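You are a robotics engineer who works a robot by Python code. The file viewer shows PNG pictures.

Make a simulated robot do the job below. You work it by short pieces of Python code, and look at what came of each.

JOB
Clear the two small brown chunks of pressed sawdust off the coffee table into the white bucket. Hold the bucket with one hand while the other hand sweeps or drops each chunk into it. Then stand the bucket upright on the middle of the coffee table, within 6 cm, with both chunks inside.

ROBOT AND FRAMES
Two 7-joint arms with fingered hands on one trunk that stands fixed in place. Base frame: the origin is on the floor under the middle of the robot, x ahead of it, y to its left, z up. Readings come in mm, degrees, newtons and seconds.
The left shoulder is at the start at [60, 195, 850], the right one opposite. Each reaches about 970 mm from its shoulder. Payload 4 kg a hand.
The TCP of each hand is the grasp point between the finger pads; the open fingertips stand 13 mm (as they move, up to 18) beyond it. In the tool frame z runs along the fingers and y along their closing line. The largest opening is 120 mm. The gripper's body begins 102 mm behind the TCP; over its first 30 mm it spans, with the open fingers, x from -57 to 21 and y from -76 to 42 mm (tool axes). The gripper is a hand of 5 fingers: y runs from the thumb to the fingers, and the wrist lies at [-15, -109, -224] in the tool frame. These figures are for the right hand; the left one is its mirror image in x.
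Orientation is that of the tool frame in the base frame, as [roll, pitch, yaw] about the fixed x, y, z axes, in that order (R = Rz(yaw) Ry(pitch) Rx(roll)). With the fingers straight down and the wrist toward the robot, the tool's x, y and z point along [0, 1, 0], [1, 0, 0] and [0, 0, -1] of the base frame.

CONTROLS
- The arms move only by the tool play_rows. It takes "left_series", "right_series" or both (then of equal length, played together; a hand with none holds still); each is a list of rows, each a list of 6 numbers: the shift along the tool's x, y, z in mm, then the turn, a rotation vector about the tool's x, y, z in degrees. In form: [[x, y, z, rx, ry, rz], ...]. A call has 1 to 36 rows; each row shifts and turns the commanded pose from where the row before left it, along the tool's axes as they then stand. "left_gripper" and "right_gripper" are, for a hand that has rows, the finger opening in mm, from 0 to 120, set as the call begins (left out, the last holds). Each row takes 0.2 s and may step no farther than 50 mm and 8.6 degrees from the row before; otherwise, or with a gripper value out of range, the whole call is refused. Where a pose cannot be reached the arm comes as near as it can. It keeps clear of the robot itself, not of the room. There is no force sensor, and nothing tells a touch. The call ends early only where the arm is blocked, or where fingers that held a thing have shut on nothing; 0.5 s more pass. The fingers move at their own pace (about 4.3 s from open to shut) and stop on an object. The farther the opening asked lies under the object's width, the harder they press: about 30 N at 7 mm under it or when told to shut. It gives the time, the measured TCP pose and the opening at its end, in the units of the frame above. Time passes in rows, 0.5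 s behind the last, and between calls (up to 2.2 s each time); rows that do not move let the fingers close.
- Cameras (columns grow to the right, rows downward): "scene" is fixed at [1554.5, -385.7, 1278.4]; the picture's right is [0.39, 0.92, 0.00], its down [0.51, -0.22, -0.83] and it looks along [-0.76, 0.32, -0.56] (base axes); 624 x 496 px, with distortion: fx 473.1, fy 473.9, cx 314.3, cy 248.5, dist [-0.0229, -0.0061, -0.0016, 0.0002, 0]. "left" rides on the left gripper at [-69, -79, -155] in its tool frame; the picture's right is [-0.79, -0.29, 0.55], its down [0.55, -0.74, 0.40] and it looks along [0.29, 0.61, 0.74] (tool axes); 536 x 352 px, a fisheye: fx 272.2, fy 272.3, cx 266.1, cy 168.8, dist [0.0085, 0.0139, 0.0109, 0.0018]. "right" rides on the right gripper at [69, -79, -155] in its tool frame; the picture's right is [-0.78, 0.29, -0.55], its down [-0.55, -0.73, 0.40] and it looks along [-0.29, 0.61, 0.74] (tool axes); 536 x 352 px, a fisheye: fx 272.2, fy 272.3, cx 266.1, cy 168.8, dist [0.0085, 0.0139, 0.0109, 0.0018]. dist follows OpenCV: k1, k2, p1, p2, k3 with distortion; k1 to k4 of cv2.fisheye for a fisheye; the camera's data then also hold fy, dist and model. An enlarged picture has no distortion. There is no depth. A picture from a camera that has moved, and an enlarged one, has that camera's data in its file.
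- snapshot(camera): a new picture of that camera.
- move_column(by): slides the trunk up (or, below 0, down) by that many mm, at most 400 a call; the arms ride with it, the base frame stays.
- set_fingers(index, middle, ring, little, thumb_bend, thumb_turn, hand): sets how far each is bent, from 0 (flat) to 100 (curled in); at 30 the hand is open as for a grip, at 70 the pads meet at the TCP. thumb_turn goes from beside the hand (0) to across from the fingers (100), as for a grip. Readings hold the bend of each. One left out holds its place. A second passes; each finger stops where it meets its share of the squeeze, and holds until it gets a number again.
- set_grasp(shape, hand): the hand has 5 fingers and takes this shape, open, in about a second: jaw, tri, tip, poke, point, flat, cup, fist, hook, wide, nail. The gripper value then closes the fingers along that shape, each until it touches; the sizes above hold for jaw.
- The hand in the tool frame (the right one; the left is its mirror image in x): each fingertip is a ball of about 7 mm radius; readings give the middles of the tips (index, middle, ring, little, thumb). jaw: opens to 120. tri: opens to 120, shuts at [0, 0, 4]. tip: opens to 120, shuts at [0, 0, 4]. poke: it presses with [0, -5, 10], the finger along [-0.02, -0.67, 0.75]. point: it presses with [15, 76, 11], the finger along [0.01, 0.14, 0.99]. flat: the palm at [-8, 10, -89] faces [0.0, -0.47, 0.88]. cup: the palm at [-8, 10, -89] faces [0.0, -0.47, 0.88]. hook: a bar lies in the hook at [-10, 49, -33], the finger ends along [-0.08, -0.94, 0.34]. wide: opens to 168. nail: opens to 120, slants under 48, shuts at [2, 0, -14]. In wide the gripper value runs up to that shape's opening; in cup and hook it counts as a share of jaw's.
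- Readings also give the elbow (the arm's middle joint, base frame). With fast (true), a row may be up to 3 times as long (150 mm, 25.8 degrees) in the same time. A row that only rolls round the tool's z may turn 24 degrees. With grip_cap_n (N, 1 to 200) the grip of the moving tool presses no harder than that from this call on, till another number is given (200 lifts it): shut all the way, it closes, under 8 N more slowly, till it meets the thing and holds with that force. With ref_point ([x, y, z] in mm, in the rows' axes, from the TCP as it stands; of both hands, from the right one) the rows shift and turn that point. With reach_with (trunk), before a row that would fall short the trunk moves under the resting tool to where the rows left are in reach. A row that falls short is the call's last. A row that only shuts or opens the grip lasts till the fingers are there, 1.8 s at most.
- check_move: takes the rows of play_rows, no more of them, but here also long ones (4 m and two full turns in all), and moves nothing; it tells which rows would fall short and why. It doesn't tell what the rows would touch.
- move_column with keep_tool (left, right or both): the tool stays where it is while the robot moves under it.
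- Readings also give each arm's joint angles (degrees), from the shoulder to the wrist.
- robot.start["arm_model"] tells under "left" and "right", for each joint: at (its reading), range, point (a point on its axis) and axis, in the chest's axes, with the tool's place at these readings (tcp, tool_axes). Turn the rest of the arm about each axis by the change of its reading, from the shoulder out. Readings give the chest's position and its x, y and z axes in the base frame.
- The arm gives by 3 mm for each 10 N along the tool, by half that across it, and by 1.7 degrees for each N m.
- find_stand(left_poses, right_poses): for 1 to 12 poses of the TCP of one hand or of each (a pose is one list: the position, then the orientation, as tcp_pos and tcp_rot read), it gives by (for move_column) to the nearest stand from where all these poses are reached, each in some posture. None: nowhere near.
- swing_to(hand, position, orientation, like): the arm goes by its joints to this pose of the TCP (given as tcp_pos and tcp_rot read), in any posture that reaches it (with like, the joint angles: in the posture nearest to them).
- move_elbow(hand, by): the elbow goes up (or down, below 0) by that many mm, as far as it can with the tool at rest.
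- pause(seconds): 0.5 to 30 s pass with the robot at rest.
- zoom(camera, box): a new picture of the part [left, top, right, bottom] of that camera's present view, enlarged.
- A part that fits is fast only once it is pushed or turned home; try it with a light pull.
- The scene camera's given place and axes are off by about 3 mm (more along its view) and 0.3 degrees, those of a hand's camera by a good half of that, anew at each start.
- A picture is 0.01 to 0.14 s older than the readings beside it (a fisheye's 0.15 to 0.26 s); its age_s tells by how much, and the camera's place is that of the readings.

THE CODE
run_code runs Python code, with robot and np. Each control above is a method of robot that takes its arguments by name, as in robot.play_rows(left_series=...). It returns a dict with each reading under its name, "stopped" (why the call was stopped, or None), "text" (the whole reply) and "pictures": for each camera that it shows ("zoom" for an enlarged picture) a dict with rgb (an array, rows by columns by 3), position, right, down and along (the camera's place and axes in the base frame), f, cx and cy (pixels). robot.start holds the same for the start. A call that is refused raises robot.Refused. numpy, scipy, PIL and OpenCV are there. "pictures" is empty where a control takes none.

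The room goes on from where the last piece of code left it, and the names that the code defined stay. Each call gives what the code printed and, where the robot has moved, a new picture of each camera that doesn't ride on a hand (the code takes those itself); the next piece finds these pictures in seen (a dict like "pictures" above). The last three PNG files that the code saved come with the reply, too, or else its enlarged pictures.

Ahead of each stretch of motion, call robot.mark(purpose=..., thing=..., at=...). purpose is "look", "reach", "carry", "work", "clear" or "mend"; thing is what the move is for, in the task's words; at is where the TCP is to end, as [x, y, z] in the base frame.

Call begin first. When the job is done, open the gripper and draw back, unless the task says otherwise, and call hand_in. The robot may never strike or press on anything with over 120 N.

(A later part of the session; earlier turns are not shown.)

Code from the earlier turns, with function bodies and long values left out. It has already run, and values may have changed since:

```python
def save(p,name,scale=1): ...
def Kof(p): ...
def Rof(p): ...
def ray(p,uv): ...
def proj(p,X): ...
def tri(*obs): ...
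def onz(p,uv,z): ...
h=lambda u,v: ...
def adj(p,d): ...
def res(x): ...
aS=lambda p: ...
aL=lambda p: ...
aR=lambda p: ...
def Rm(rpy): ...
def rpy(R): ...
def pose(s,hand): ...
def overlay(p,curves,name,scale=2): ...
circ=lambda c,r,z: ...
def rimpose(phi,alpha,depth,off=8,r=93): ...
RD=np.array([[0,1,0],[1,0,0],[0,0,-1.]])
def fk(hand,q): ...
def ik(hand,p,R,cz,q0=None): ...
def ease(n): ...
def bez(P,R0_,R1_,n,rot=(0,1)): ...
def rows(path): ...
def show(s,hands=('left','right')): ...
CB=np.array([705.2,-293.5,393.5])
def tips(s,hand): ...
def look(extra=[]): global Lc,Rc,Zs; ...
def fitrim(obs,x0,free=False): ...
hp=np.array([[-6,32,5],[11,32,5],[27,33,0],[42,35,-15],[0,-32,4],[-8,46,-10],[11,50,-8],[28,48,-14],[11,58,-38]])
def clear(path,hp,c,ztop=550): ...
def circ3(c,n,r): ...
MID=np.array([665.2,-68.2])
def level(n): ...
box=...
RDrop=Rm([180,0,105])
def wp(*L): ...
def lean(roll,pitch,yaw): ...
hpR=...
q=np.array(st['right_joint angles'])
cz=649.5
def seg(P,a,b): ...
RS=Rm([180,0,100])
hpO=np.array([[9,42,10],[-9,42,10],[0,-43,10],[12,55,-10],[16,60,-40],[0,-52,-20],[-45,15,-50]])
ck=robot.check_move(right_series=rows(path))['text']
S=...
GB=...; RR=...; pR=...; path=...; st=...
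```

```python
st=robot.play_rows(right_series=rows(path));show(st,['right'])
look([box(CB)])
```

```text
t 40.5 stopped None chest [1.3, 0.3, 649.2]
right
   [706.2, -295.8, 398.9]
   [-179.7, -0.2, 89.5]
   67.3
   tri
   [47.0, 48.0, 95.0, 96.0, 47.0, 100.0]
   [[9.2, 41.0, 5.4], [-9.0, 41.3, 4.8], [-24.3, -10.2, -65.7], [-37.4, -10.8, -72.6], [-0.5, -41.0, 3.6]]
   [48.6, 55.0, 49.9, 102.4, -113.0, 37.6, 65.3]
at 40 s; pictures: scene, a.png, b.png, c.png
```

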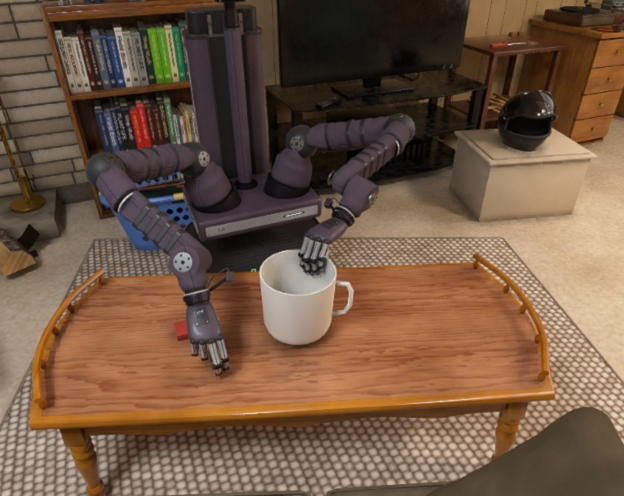

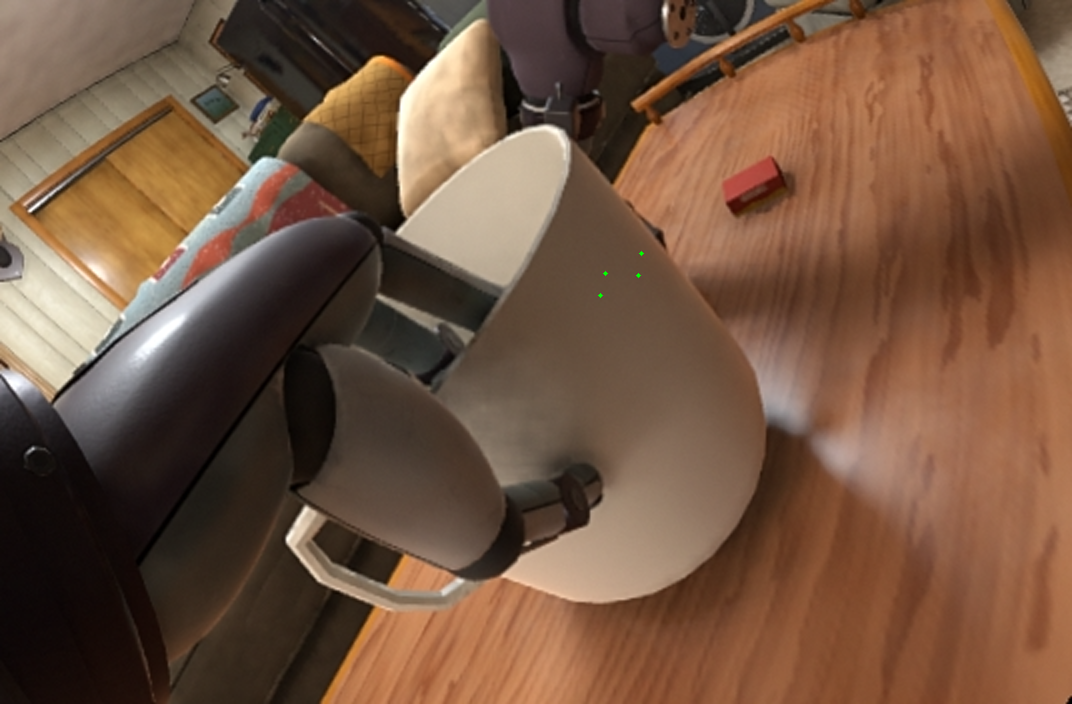

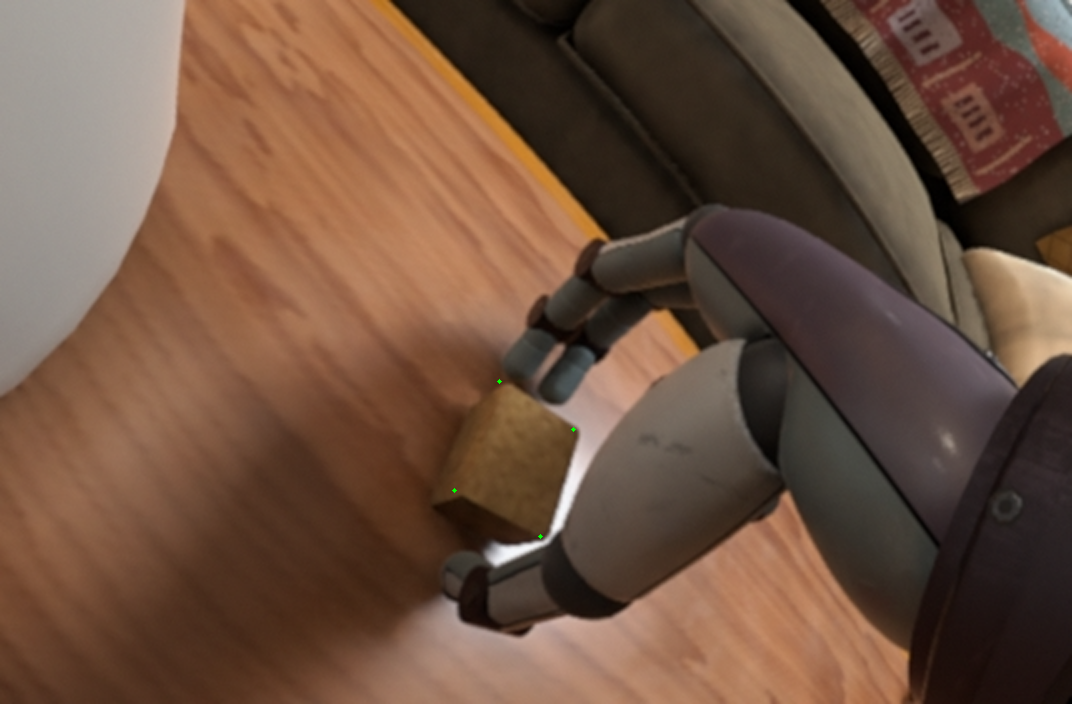

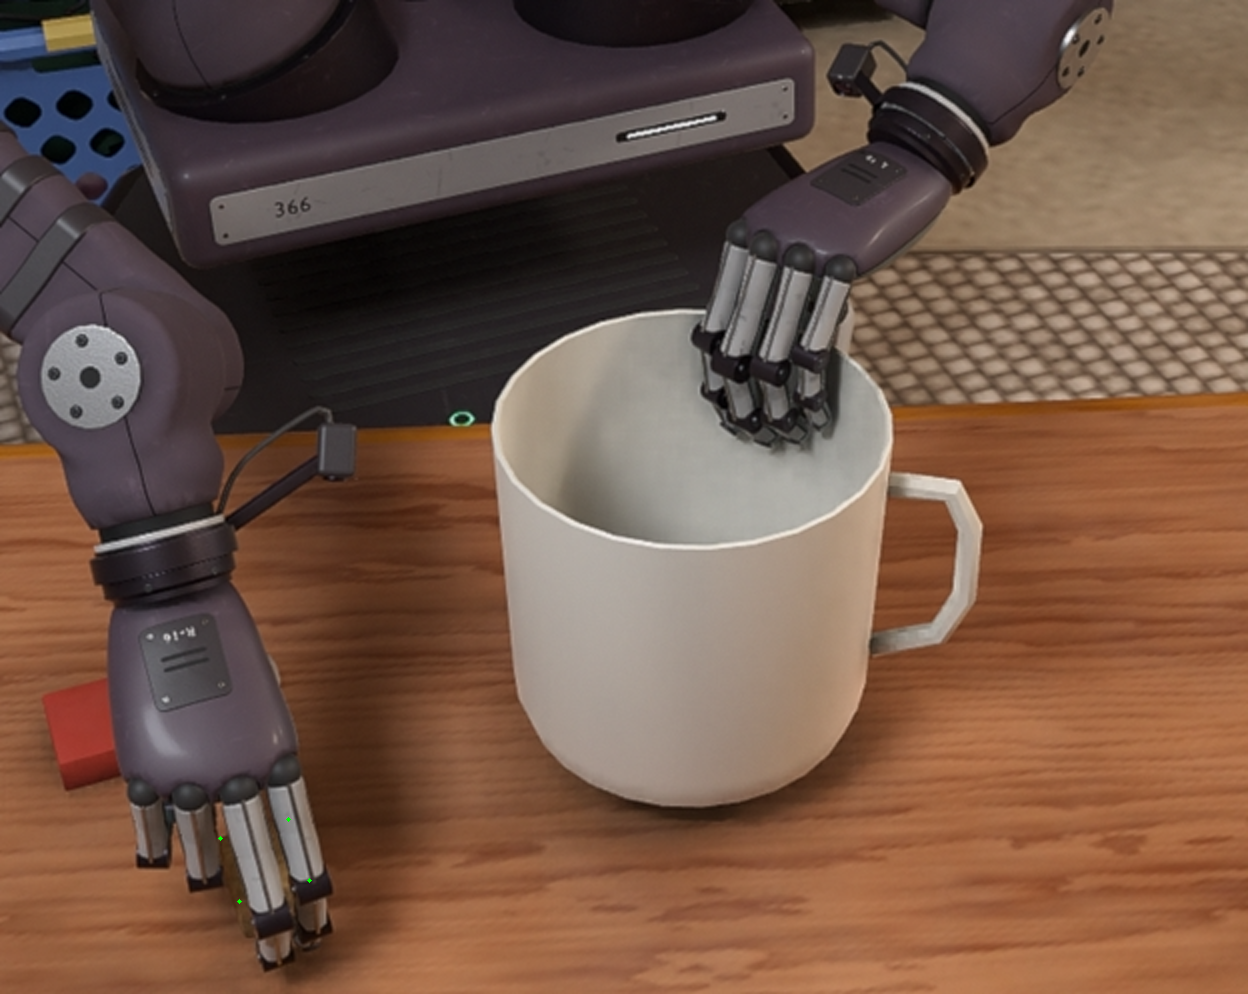

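```python
show(st,['left'])
st=robot.play_rows(right_series=[[0]*6],right_gripper=20,grip_cap_n=12);show(st)
look([])
pR,RR=pose(st,'right')
DP=np.array([672,-82,552.])
path=bez([pR,pR+[0,4,170],pR+[-5,20,275],DP+[2,-22,185],DP],RR,RDrop,17,rot=(0.35,0.9))
print(clear(path,hpR,np.array([670,-64]),580))
print(robot.check_move(right_series=rows(path))['text'])
```

```text
t 40.5 stopped None chest [1.3, 0.3, 649.2]
left
   [611.7, -1.4, 519.1]
   [156.5, -3.7, 20.9]
   0.0
   jaw
   [68.0, 71.0, 72.0, 72.0, 72.0, 100.0]
   [[-6.1, 9.7, 4.5], [10.7, 2.7, 5.4], [27.2, -1.0, -2.0], [43.3, 4.5, -16.1], [-2.1, -4.6, 2.4]]
   [46.7, 59.4, 73.6, 116.3, -66.9, 21.1, -16.1]
t 41.9 stopped None chest [1.2, 0.3, 649.2]
left
   [611.6, -1.7, 519.6]
   [156.5, -3.7, 20.9]
   0.0
   jaw
   [69.0, 71.0, 72.0, 72.0, 71.0, 100.0]
   [[-3.6, 7.8, 5.1], [10.7, 2.7, 5.4], [27.8, 0.2, -2.1], [43.7, 5.0, -15.9], [0.2, -5.2, 3.1]]
   [46.7, 59.4, 73.6, 116.3, -66.8, 21.1, -16.1]
right
   [706.1, -295.7, 399.2]
   [-179.7, -0.2, 89.5]
   38.8
   tri
   [59.0, 59.0, 100.0, 100.0, 56.0, 100.0]
   [[8.2, 24.3, 4.9], [-9.2, 23.7, 4.1], [-23.4, -9.0, -74.0], [-37.3, -9.1, -79.9], [-0.3, -30.8, 3.9]]
   [48.6, 54.9, 49.9, 102.4, -113.0, 37.7, 65.2]
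[64.3 64.  63.5 66.  76.2 94.7 97.4 86.1 69.8 57.9 54.  54.5 39.8 29.7 31.4 33.9 31.9 26.7]
every row is in reach
right fingertips at the last pose, as now bent (base frame): [[691.0, -66.0, 544.0], [696.0, -82.0, 545.0], [668.0, -105.0, 623.0], [671.0, -117.0, 629.0], [640.0, -88.0, 545.0]]
at 42 s; pictures: scene, a.png, b.png, c.png
```

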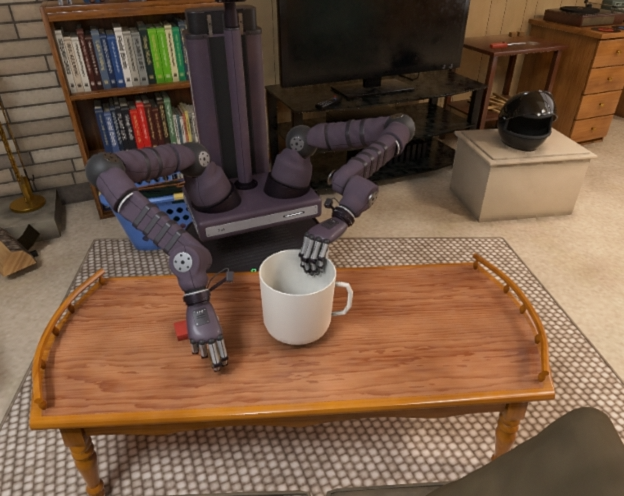

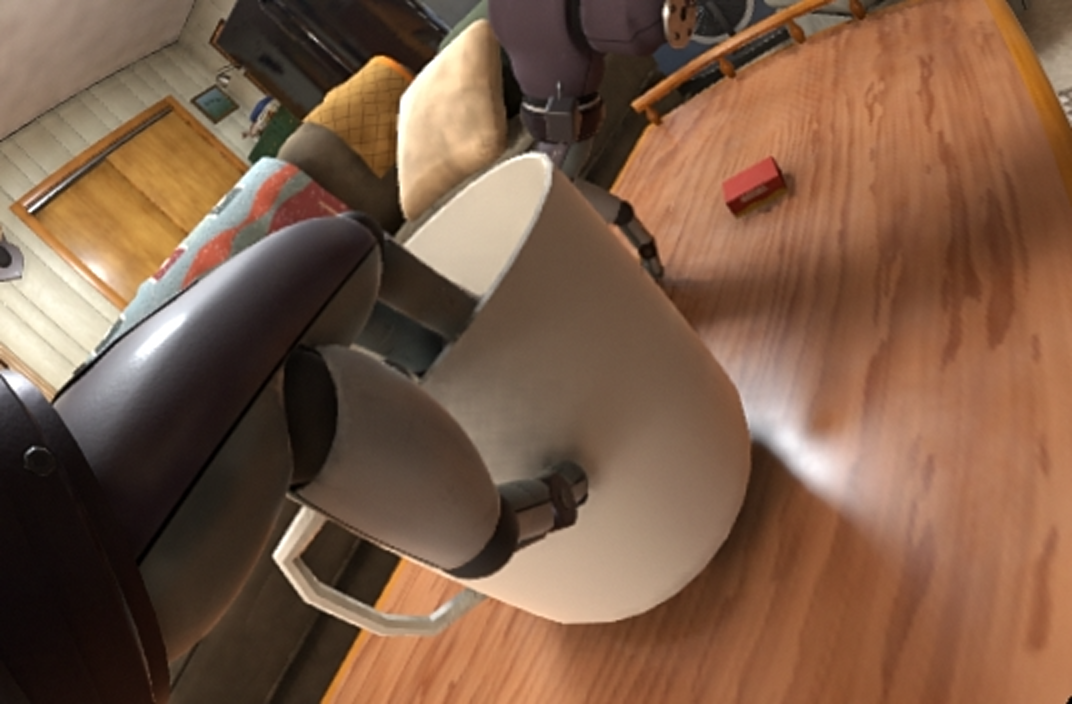

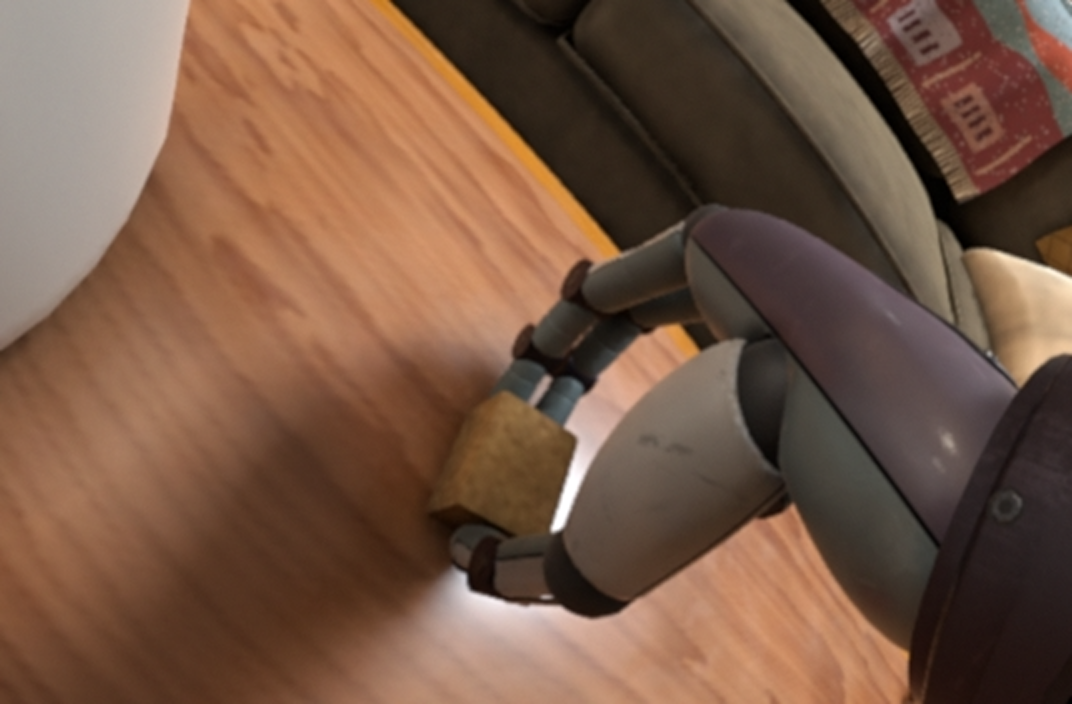

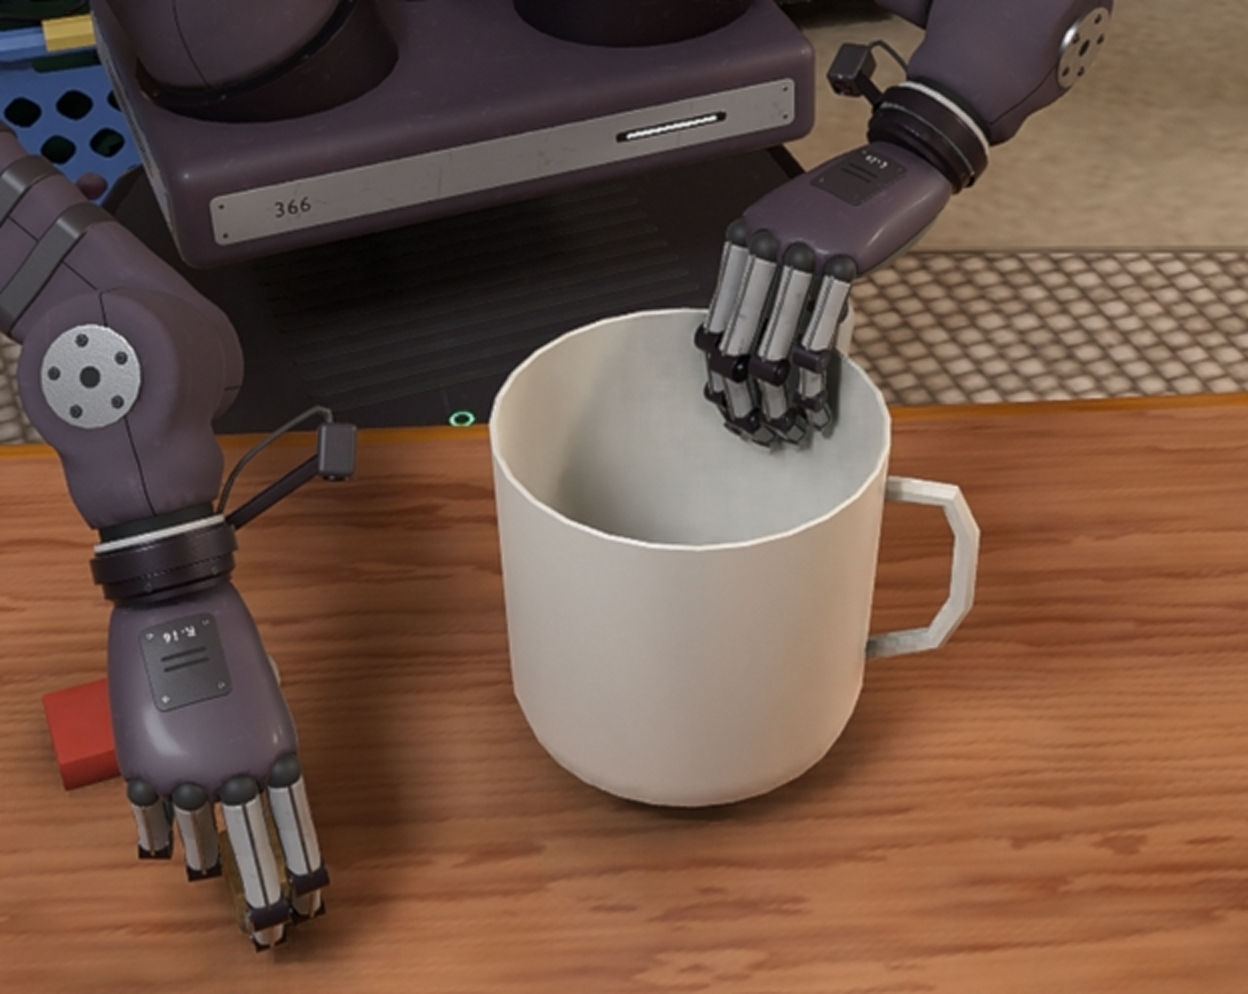

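```python
DP=np.array([676,-76,552.])
path=bez([pR,pR+[0,4,170],pR+[-5,20,272],DP+[2,-22,180],DP],RR,RDrop,17,rot=(0.35,0.9))
print(clear(path,hpR,np.array([670,-64]),580))
robot.mark(purpose='carry',thing='farther brown chunk of pressed sawdust',at=[float(v) for v in DP])
st=robot.play_rows(right_series=rows(path));show(st)
look([])
```

```text
[64.3 64.  63.5 66.  76.1 94.5 97.  85.3 68.  54.7 50.5 52.1 39.3 33.4 36.7 36.8 34.8 29.4]
t 45.9 stopped None chest [1.3, 0.6, 649.2]
left
   [611.6, -1.4, 519.6]
   [156.5, -3.7, 20.9]
   0.0
   jaw
   [69.0, 71.0, 72.0, 72.0, 71.0, 100.0]
   [[-5.9, 7.7, 5.0], [12.0, 3.5, 4.6], [26.5, -1.6, -1.8], [43.7, 5.0, -15.9], [-1.3, -6.1, 3.6]]
   [46.7, 59.4, 73.6, 116.3, -66.8, 21.1, -16.1]
right
   [674.1, -73.9, 549.4]
   [179.7, 0.3, 105.3]
   36.4
   tri
   [59.0, 59.0, 100.0, 100.0, 56.0, 100.0]
   [[9.6, 22.5, 5.0], [-9.5, 23.0, 5.1], [-24.2, -5.8, -78.8], [-38.1, -6.6, -84.5], [-0.3, -30.8, 3.9]]
   [29.7, 46.8, 59.9, 107.6, -95.3, 49.1, 59.9]
at 46 s; pictures: scene, a.png, b.png, c.png
```

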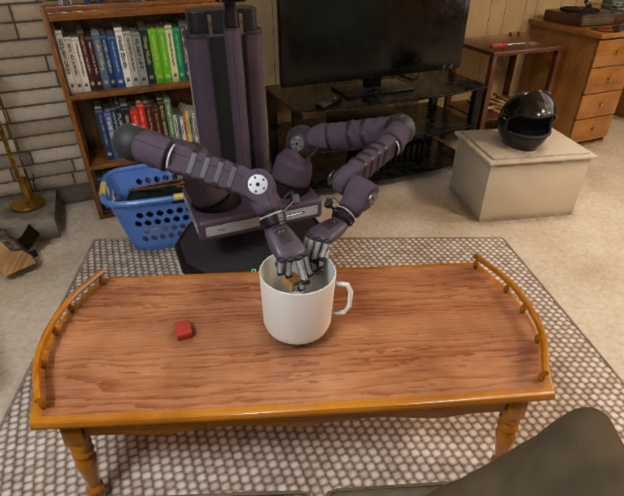

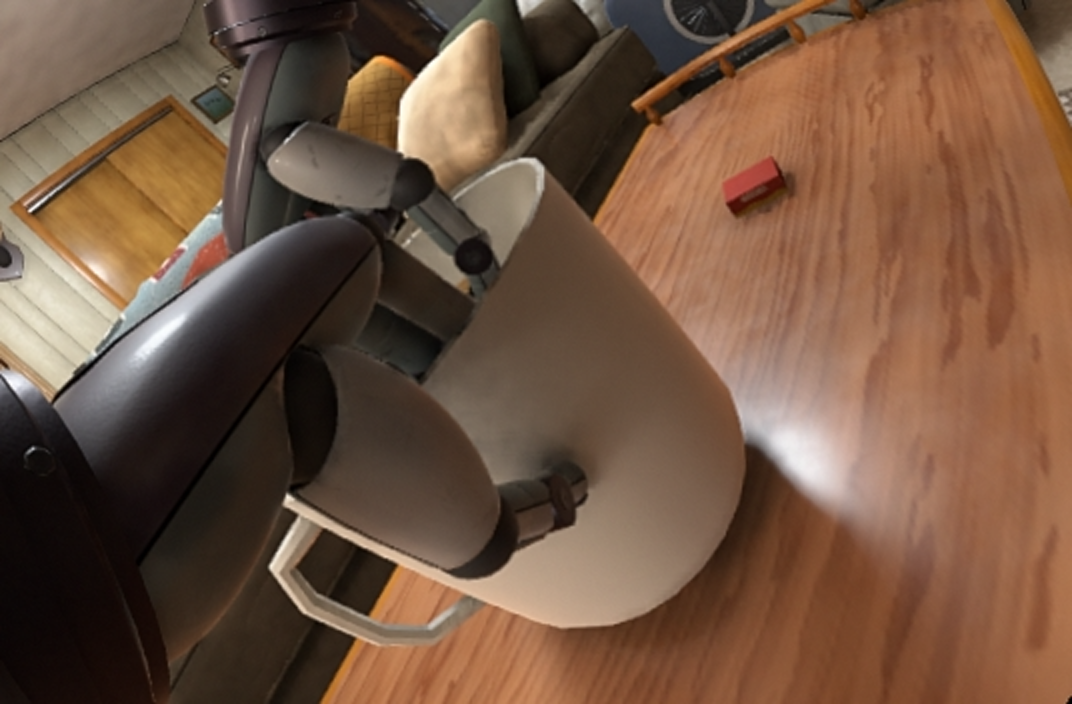

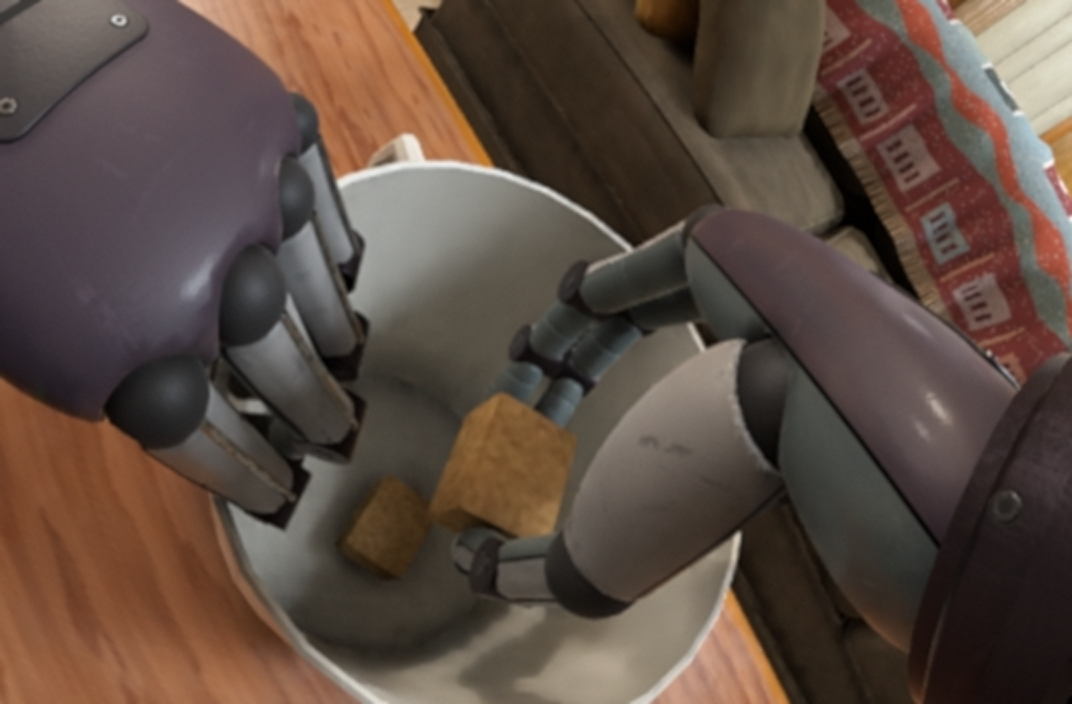

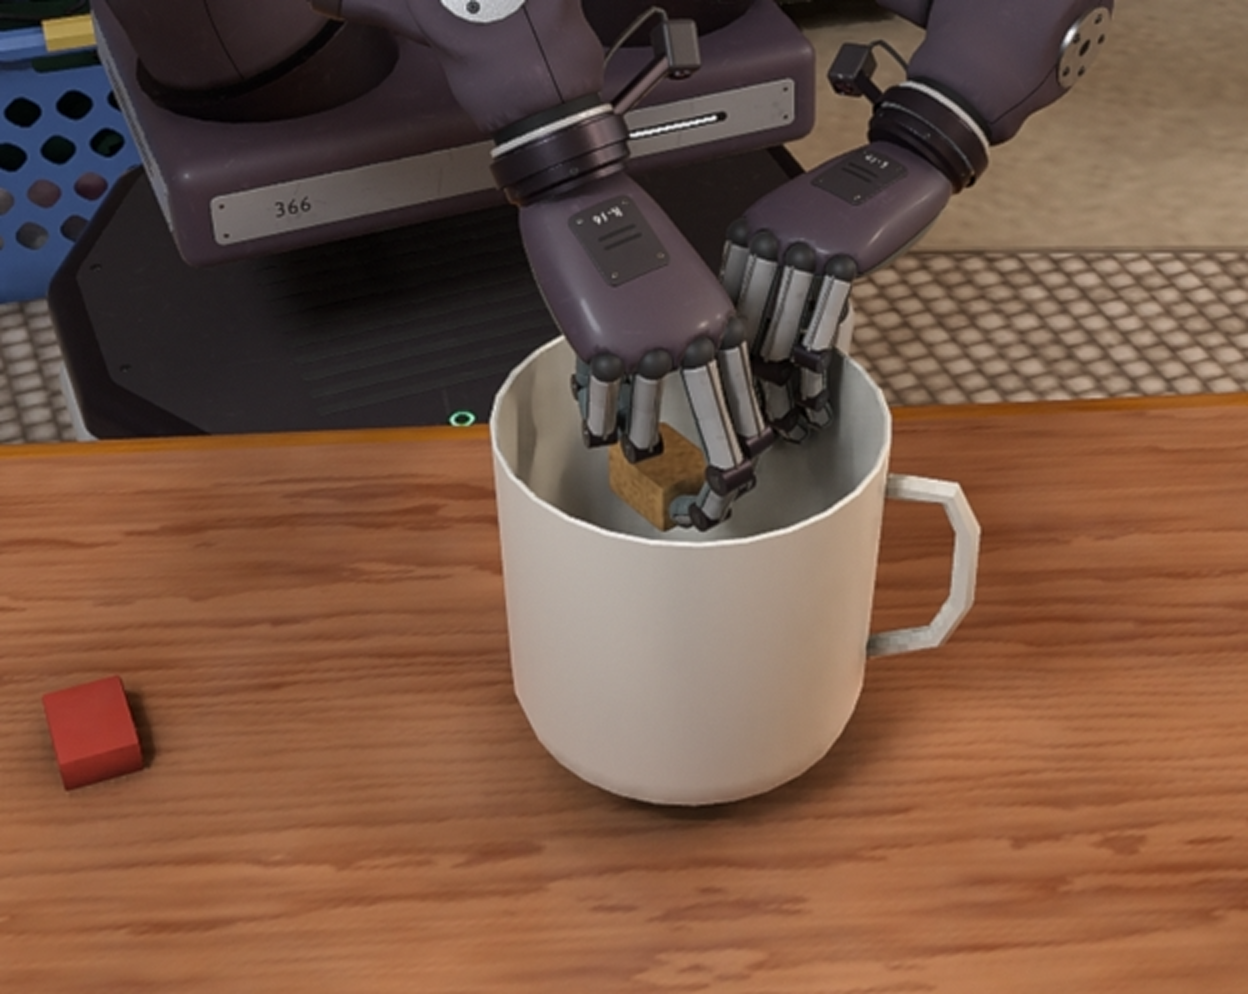

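```python
pR,RR=pose(st,'right')
S=np.array([645,-215,705.])
path=bez([pR,pR+[0,0,100],pR+[-4,-25,145],S],RR,RDrop,11)
print(clear(path,hpO,np.array([672,-63]),580))
ck=robot.check_move(right_series=rows(path))['text'];print(ck)
if ck.startswith('every row'):
    robot.mark(purpose='clear',thing='farther brown chunk of pressed sawdust',at=[float(v) for v in S])
    st=robot.play_rows(right_series=[[0]*6]*3+rows(path),right_gripper=66);show(st)
    look([])
    Zb=robot.zoom(camera='scene',box=[235,215,375,365])['pictures']['zoom'];save(Zb,'c.png',2)
    ZRb=robot.zoom(camera='right',box=[30,60,230,260])['pictures']['zoom'];save(ZRb,'a.png',2)
```

```text
[ 25.7  29.2  30.   37.1  44.7  60.2  76.1  90.3  97.9 103.  108.1 111.6]
every row is in reach
right fingertips at the last pose, as now bent (base frame): [[665.0, -200.0, 700.0], [670.0, -217.0, 700.0], [646.0, -240.0, 784.0], [649.0, -253.0, 789.0], [616.0, -222.0, 701.0]]
t 50.0 stopped None chest [2.2, 0.3, 647.6]
left
   [611.6, -1.7, 519.4]
   [156.7, -3.6, 20.8]
   0.0
   jaw
   [69.0, 71.0, 72.0, 72.0, 71.0, 100.0]
   [[-4.9, 8.0, 5.2], [11.3, 2.5, 5.1], [26.2, -2.2, -2.8], [43.9, 4.3, -15.8], [-1.3, -6.1, 3.6]]
   [46.7, 59.5, 73.6, 116.2, -66.8, 21.2, -16.1]
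right
   [645.5, -214.0, 705.0]
   [-179.9, 0.2, 104.9]
   67.3
   tri
   [47.0, 48.0, 95.0, 96.0, 47.0, 100.0]
   [[9.0, 41.1, 4.6], [-7.6, 39.2, 4.3], [-23.8, -10.3, -66.1], [-37.0, -11.1, -73.3], [0.3, -40.7, 3.4]]
   [49.8, 32.0, 81.2, 99.2, -65.7, 57.0, 29.6]
at 50 s; pictures: scene, b.png, c.png, a.png
```

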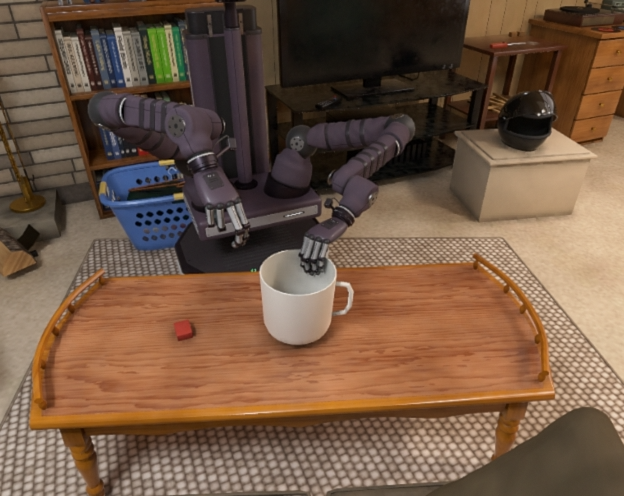

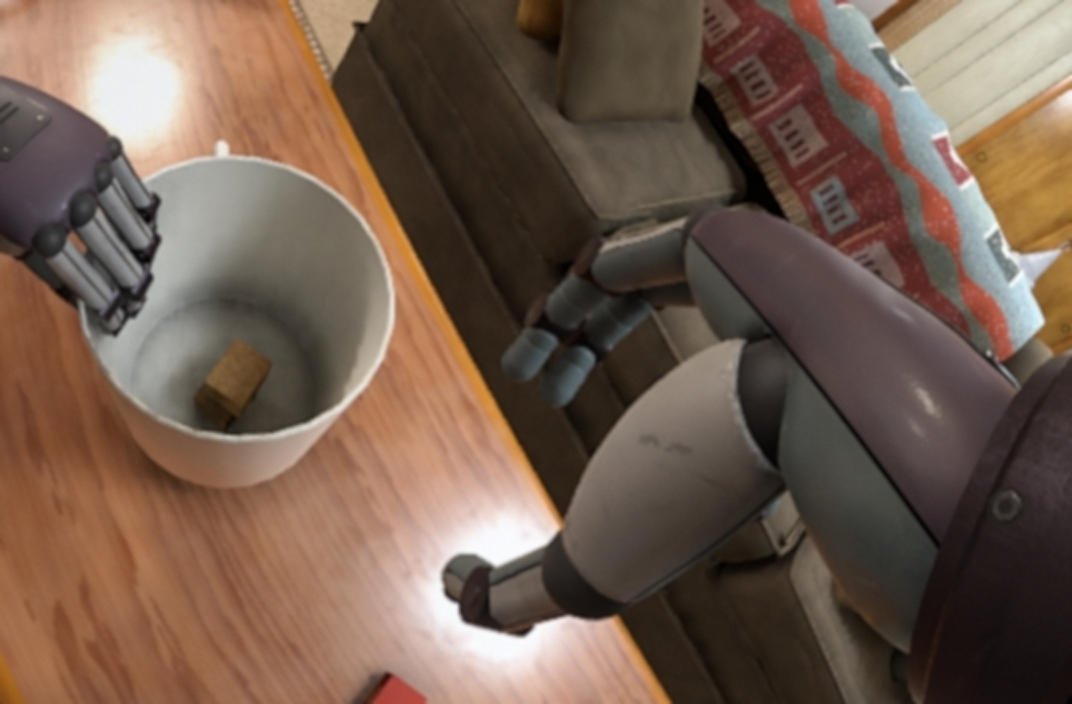

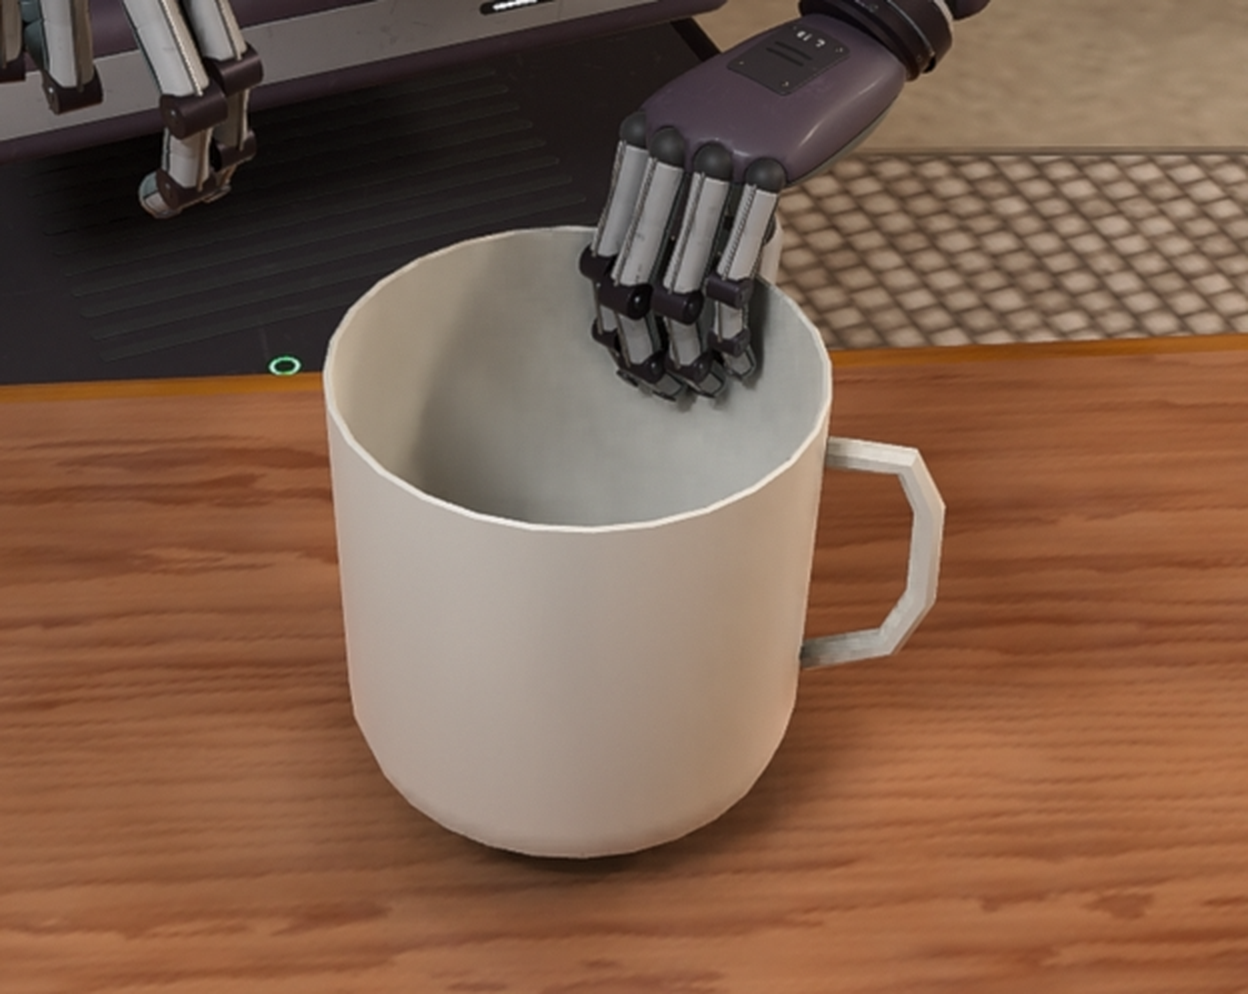

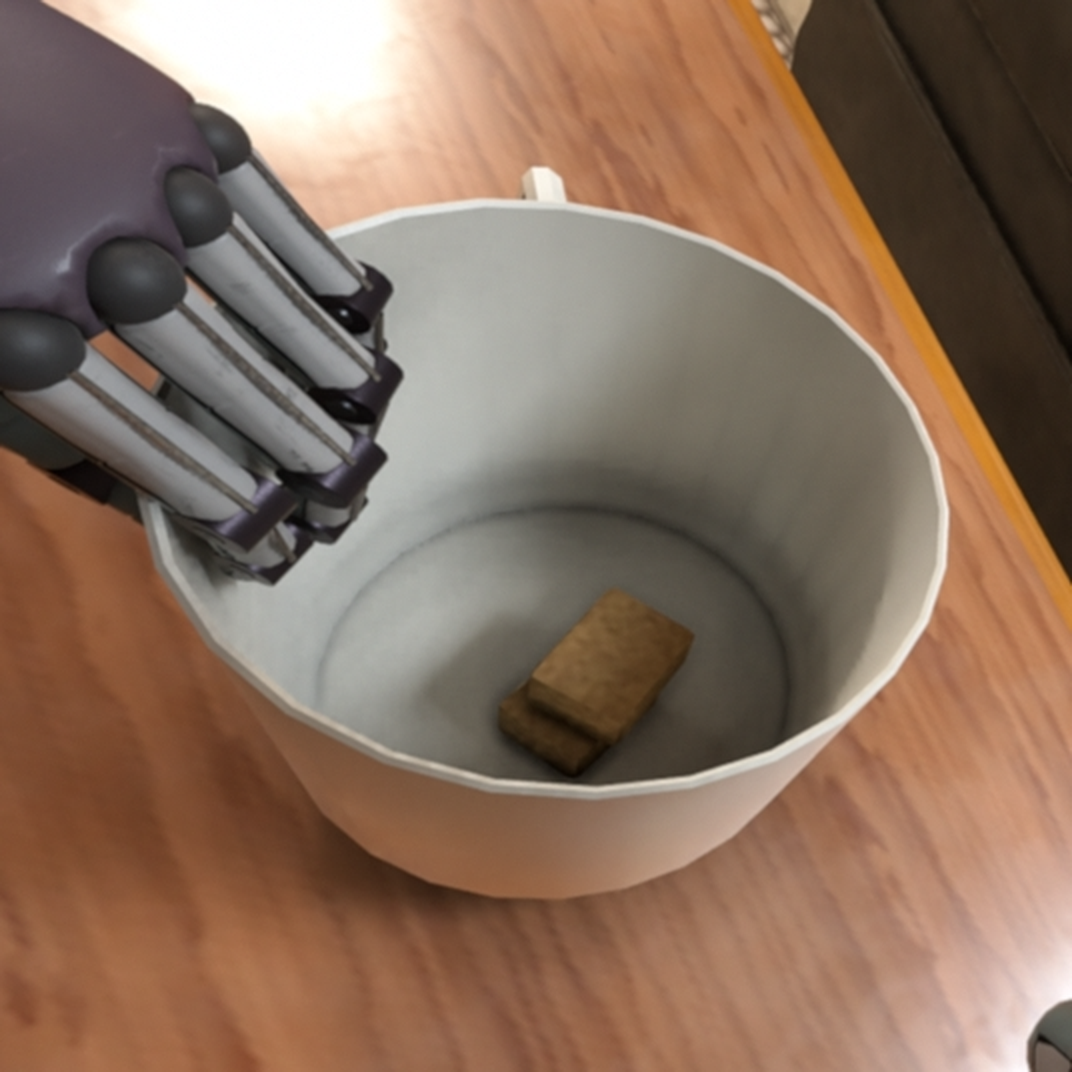

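```python
rs=[h(*q) for q in [(322,372),(330,338),(352,305),(382,277),(421,255),(468,239),(519,229),(574,226),(790,298),(817,330),(831,366),(831,403),(818,440),(791,473),(753,499),(705,518),(650,530),(592,533),(532,531),(476,520),(425,502),(380,476),(348,444),(328,408)]]
rr=[h(*q) for q in [(330,230),(398,208),(480,199),(568,202),(650,218),(722,243),(784,275),(840,315),(883,358),(917,405),(940,460),(949,512),(946,567),(930,623),(895,677),(845,724),(778,760),(694,788),(596,798),(493,793),(388,764),(291,716),(210,648),(157,567)]]
x2,e=fitrim([(aS(Zb),rs),(aR(ZRb),rr)],[670,-60,575],True);print(x2[:3],np.degrees(x2[3:]),e)
x3,e=fitrim([(aS(Zb),rs),(ZRb,rr)],[670,-60,575],True);print(x3[:3],np.degrees(x3[3:]),e)
n=np.r_[x2[3:],1];n/=np.linalg.norm(n)
pL,RL=pose(st,'left');cT=RL.T@(x2[:3]-pL)
print('base',x2[:3]-168*n)
RP=level(n)@RL;pP=np.r_[MID,548.5]-RP@cT
print(pP,rpy(RP))
```

```text
[676.7 -61.1 577.4] [1.  2.1] 0.25640991543186514
[677.1 -62.4 578. ] [0.8 2.2] 0.5040640865322112
base [673.7 -67.3 409.6]
[601.1  -6.7 491.6] [158.3  -5.3  20.7]
at 50 s; pictures: none, as the robot has not moved
```

```python
pP=pP+[0,0,-1.5]
path=bez([pL,pP+[0,0,14],pP],RL,RP,6,rot=(0,0.7))
ck=robot.check_move(left_series=rows(path))['text'];print(ck)
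if ck.startswith('every row'):
    robot.mark(purpose='carry',thing='white bucket',at=[float(v) for v in pP])
    st=robot.play_rows(left_series=rows(path));show(st,['left'])
    look([circ(MID,95.2,549.5)])
```

```text
every row is in reach
left fingertips at the last pose, as now bent (base frame): [[600.0, -17.0, 488.0], [614.0, -7.0, 488.0], [625.0, 5.0, 494.0], [640.0, 10.0, 511.0], [599.0, -3.0, 485.0]]
t 51.7 stopped None chest [1.9, 0.3, 650.0]
left
   [600.9, -6.9, 492.8]
   [158.0, -5.0, 20.9]
   0.0
   jaw
   [69.0, 71.0, 72.0, 72.0, 71.0, 100.0]
   [[-4.9, 8.0, 5.2], [11.3, 2.5, 5.1], [26.2, -2.2, -2.8], [43.9, 4.3, -15.8], [-1.3, -6.1, 3.6]]
   [43.8, 55.5, 65.6, 119.4, -72.5, 13.7, -10.7]
at 52 s; pictures: scene, a.png, b.png, c.png
```

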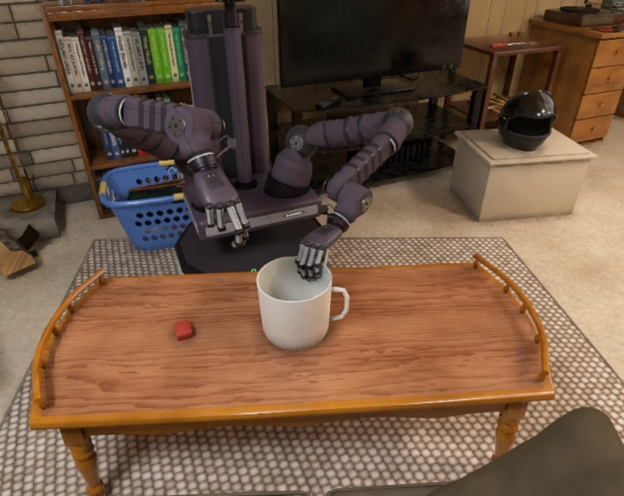

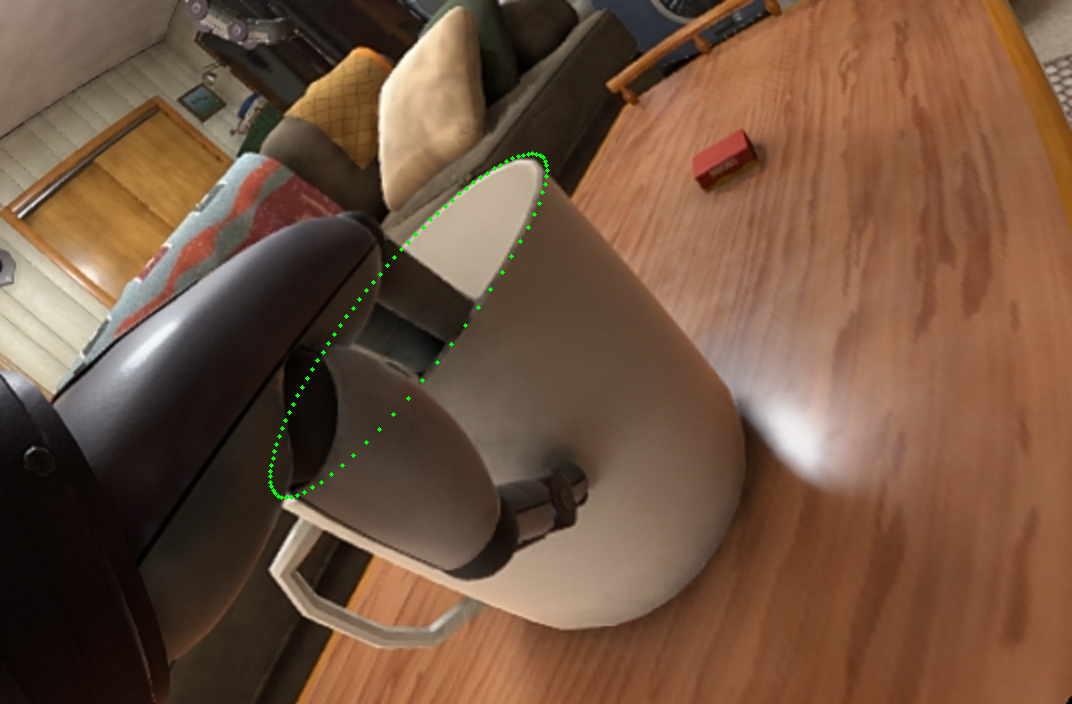

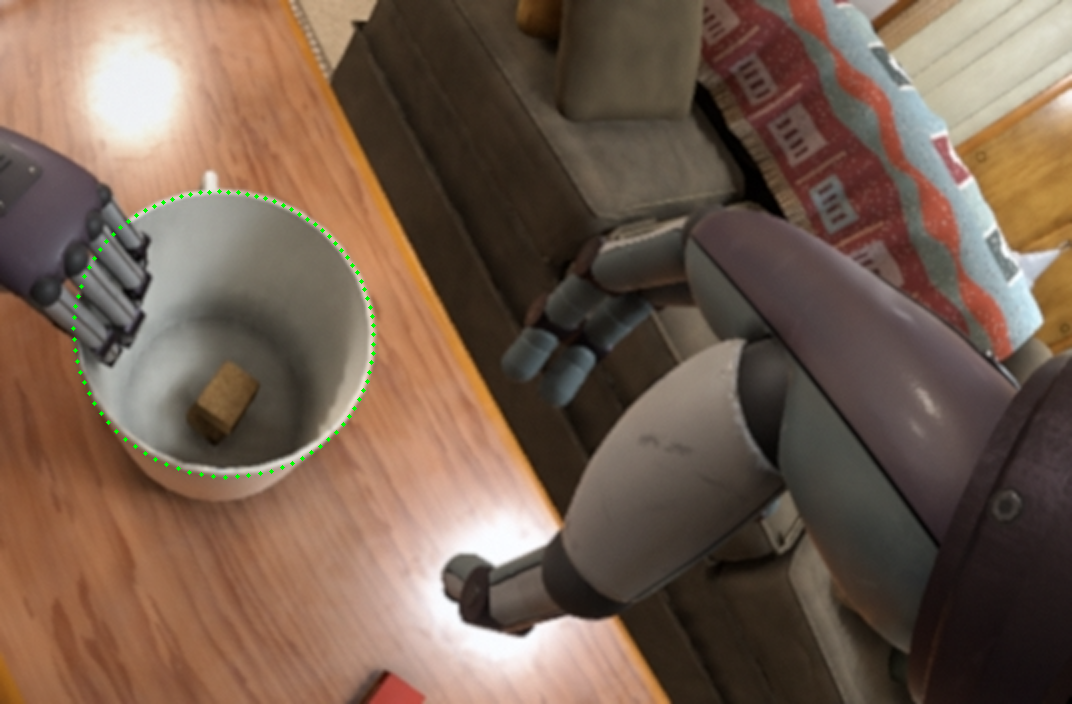

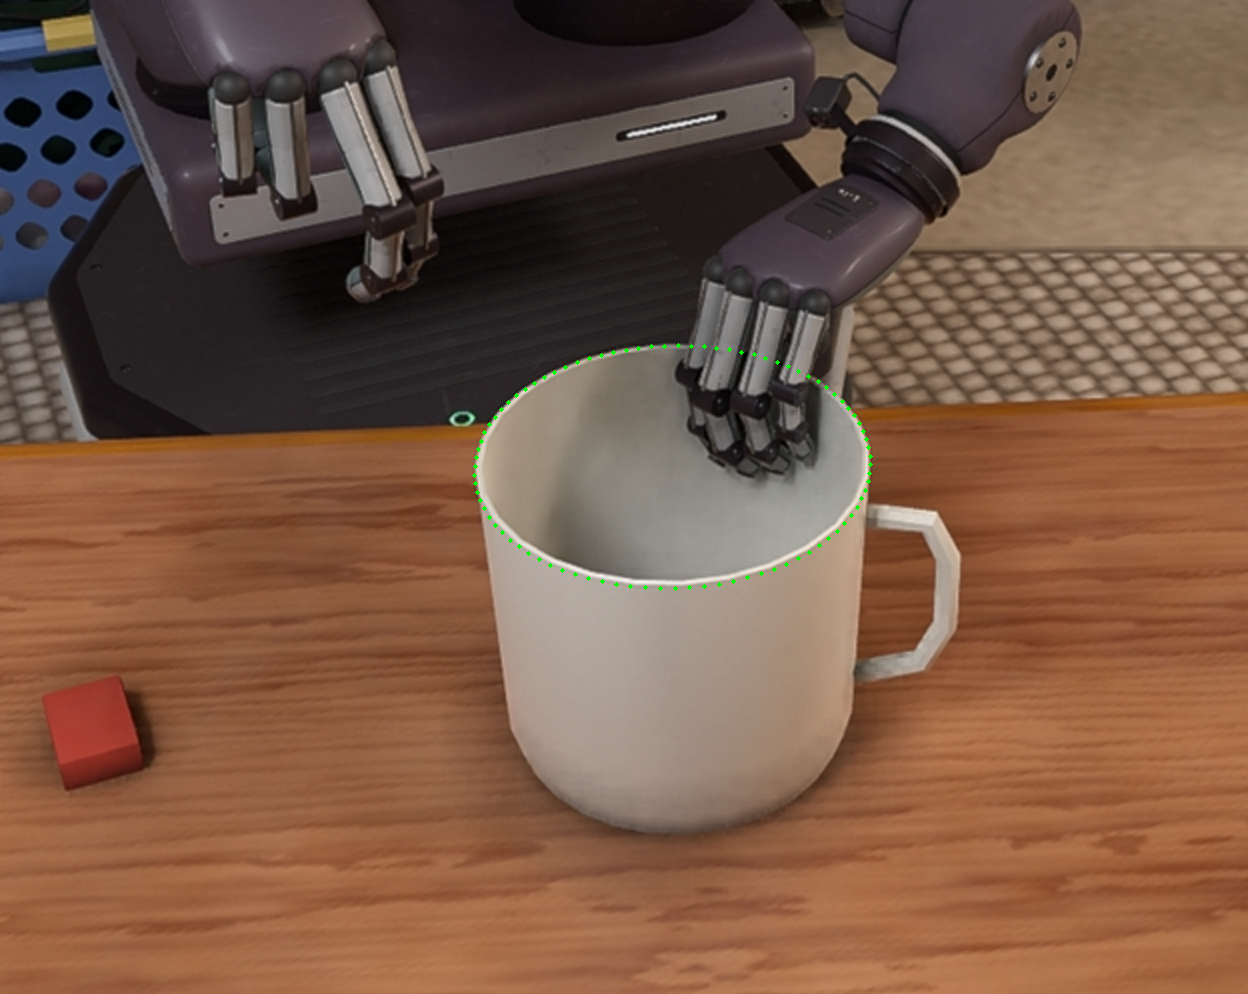

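```python
pL,RL=pose(st,'left')
p1=pL+[0,0,-1.5];E=pL+[-45,75,200]
path=bez([p1,p1+[0,0,125],p1+[0,0,175],E],RL,RL,12)
print(clear(path,hp,MID))
rw=wp((pL,RL),(p1,RL))+[[0]*6]*7+rows(path)
ck=robot.check_move(left_series=rw)['text'];print(ck)
if ck.startswith('every row'):
    robot.mark(purpose='clear',thing='white bucket',at=[float(v) for v in E])
    st=robot.play_rows(left_series=rw,left_gripper=75);show(st)
    look([circ(MID,95.2,549.5)])
    Zb=robot.zoom(camera='scene',box=[235,225,375,370])['pictures']['zoom'];save(Zb,'c.png',2)
    ZRb=robot.zoom(camera='right',box=[20,70,220,270])['pictures']['zoom'];save(ZRb,'b.png',2)
```

```text
[ 11.   11.   11.   11.1  11.6  19.6  44.   72.1  98.7 120.9 136.  144.  148.5]
every row is in reach
left fingertips at the last pose, as now bent (base frame): [[555.0, 57.0, 688.0], [568.0, 67.0, 688.0], [579.0, 79.0, 694.0], [595.0, 84.0, 711.0], [554.0, 71.0, 685.0]]
t 56.2 stopped None chest [1.8, 0.4, 650.0]
left
   [556.4, 68.5, 691.1]
   [158.0, -5.1, 20.8]
   75.0
   jaw
   [45.0, 45.0, 45.0, 45.0, 45.0, 99.0]
   [[-5.9, 45.2, 4.7], [11.4, 44.2, 4.7], [26.8, 44.8, 0.0], [42.0, 47.7, -14.5], [-0.1, -44.4, 3.2]]
   [61.5, 52.2, 104.5, 116.7, -50.2, 42.9, -18.3]
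right
   [645.5, -214.1, 705.1]
   [-179.8, 0.2, 104.9]
   67.3
   tri
   [47.0, 48.0, 95.0, 96.0, 47.0, 100.0]
   [[9.0, 41.1, 4.6], [-7.6, 39.2, 4.3], [-23.8, -10.3, -66.1], [-37.0, -11.1, -73.3], [0.3, -40.7, 3.4]]
   [50.0, 32.9, 82.0, 99.2, -66.7, 57.7, 30.0]
at 56 s; pictures: scene, a.png, c.png, b.png
```

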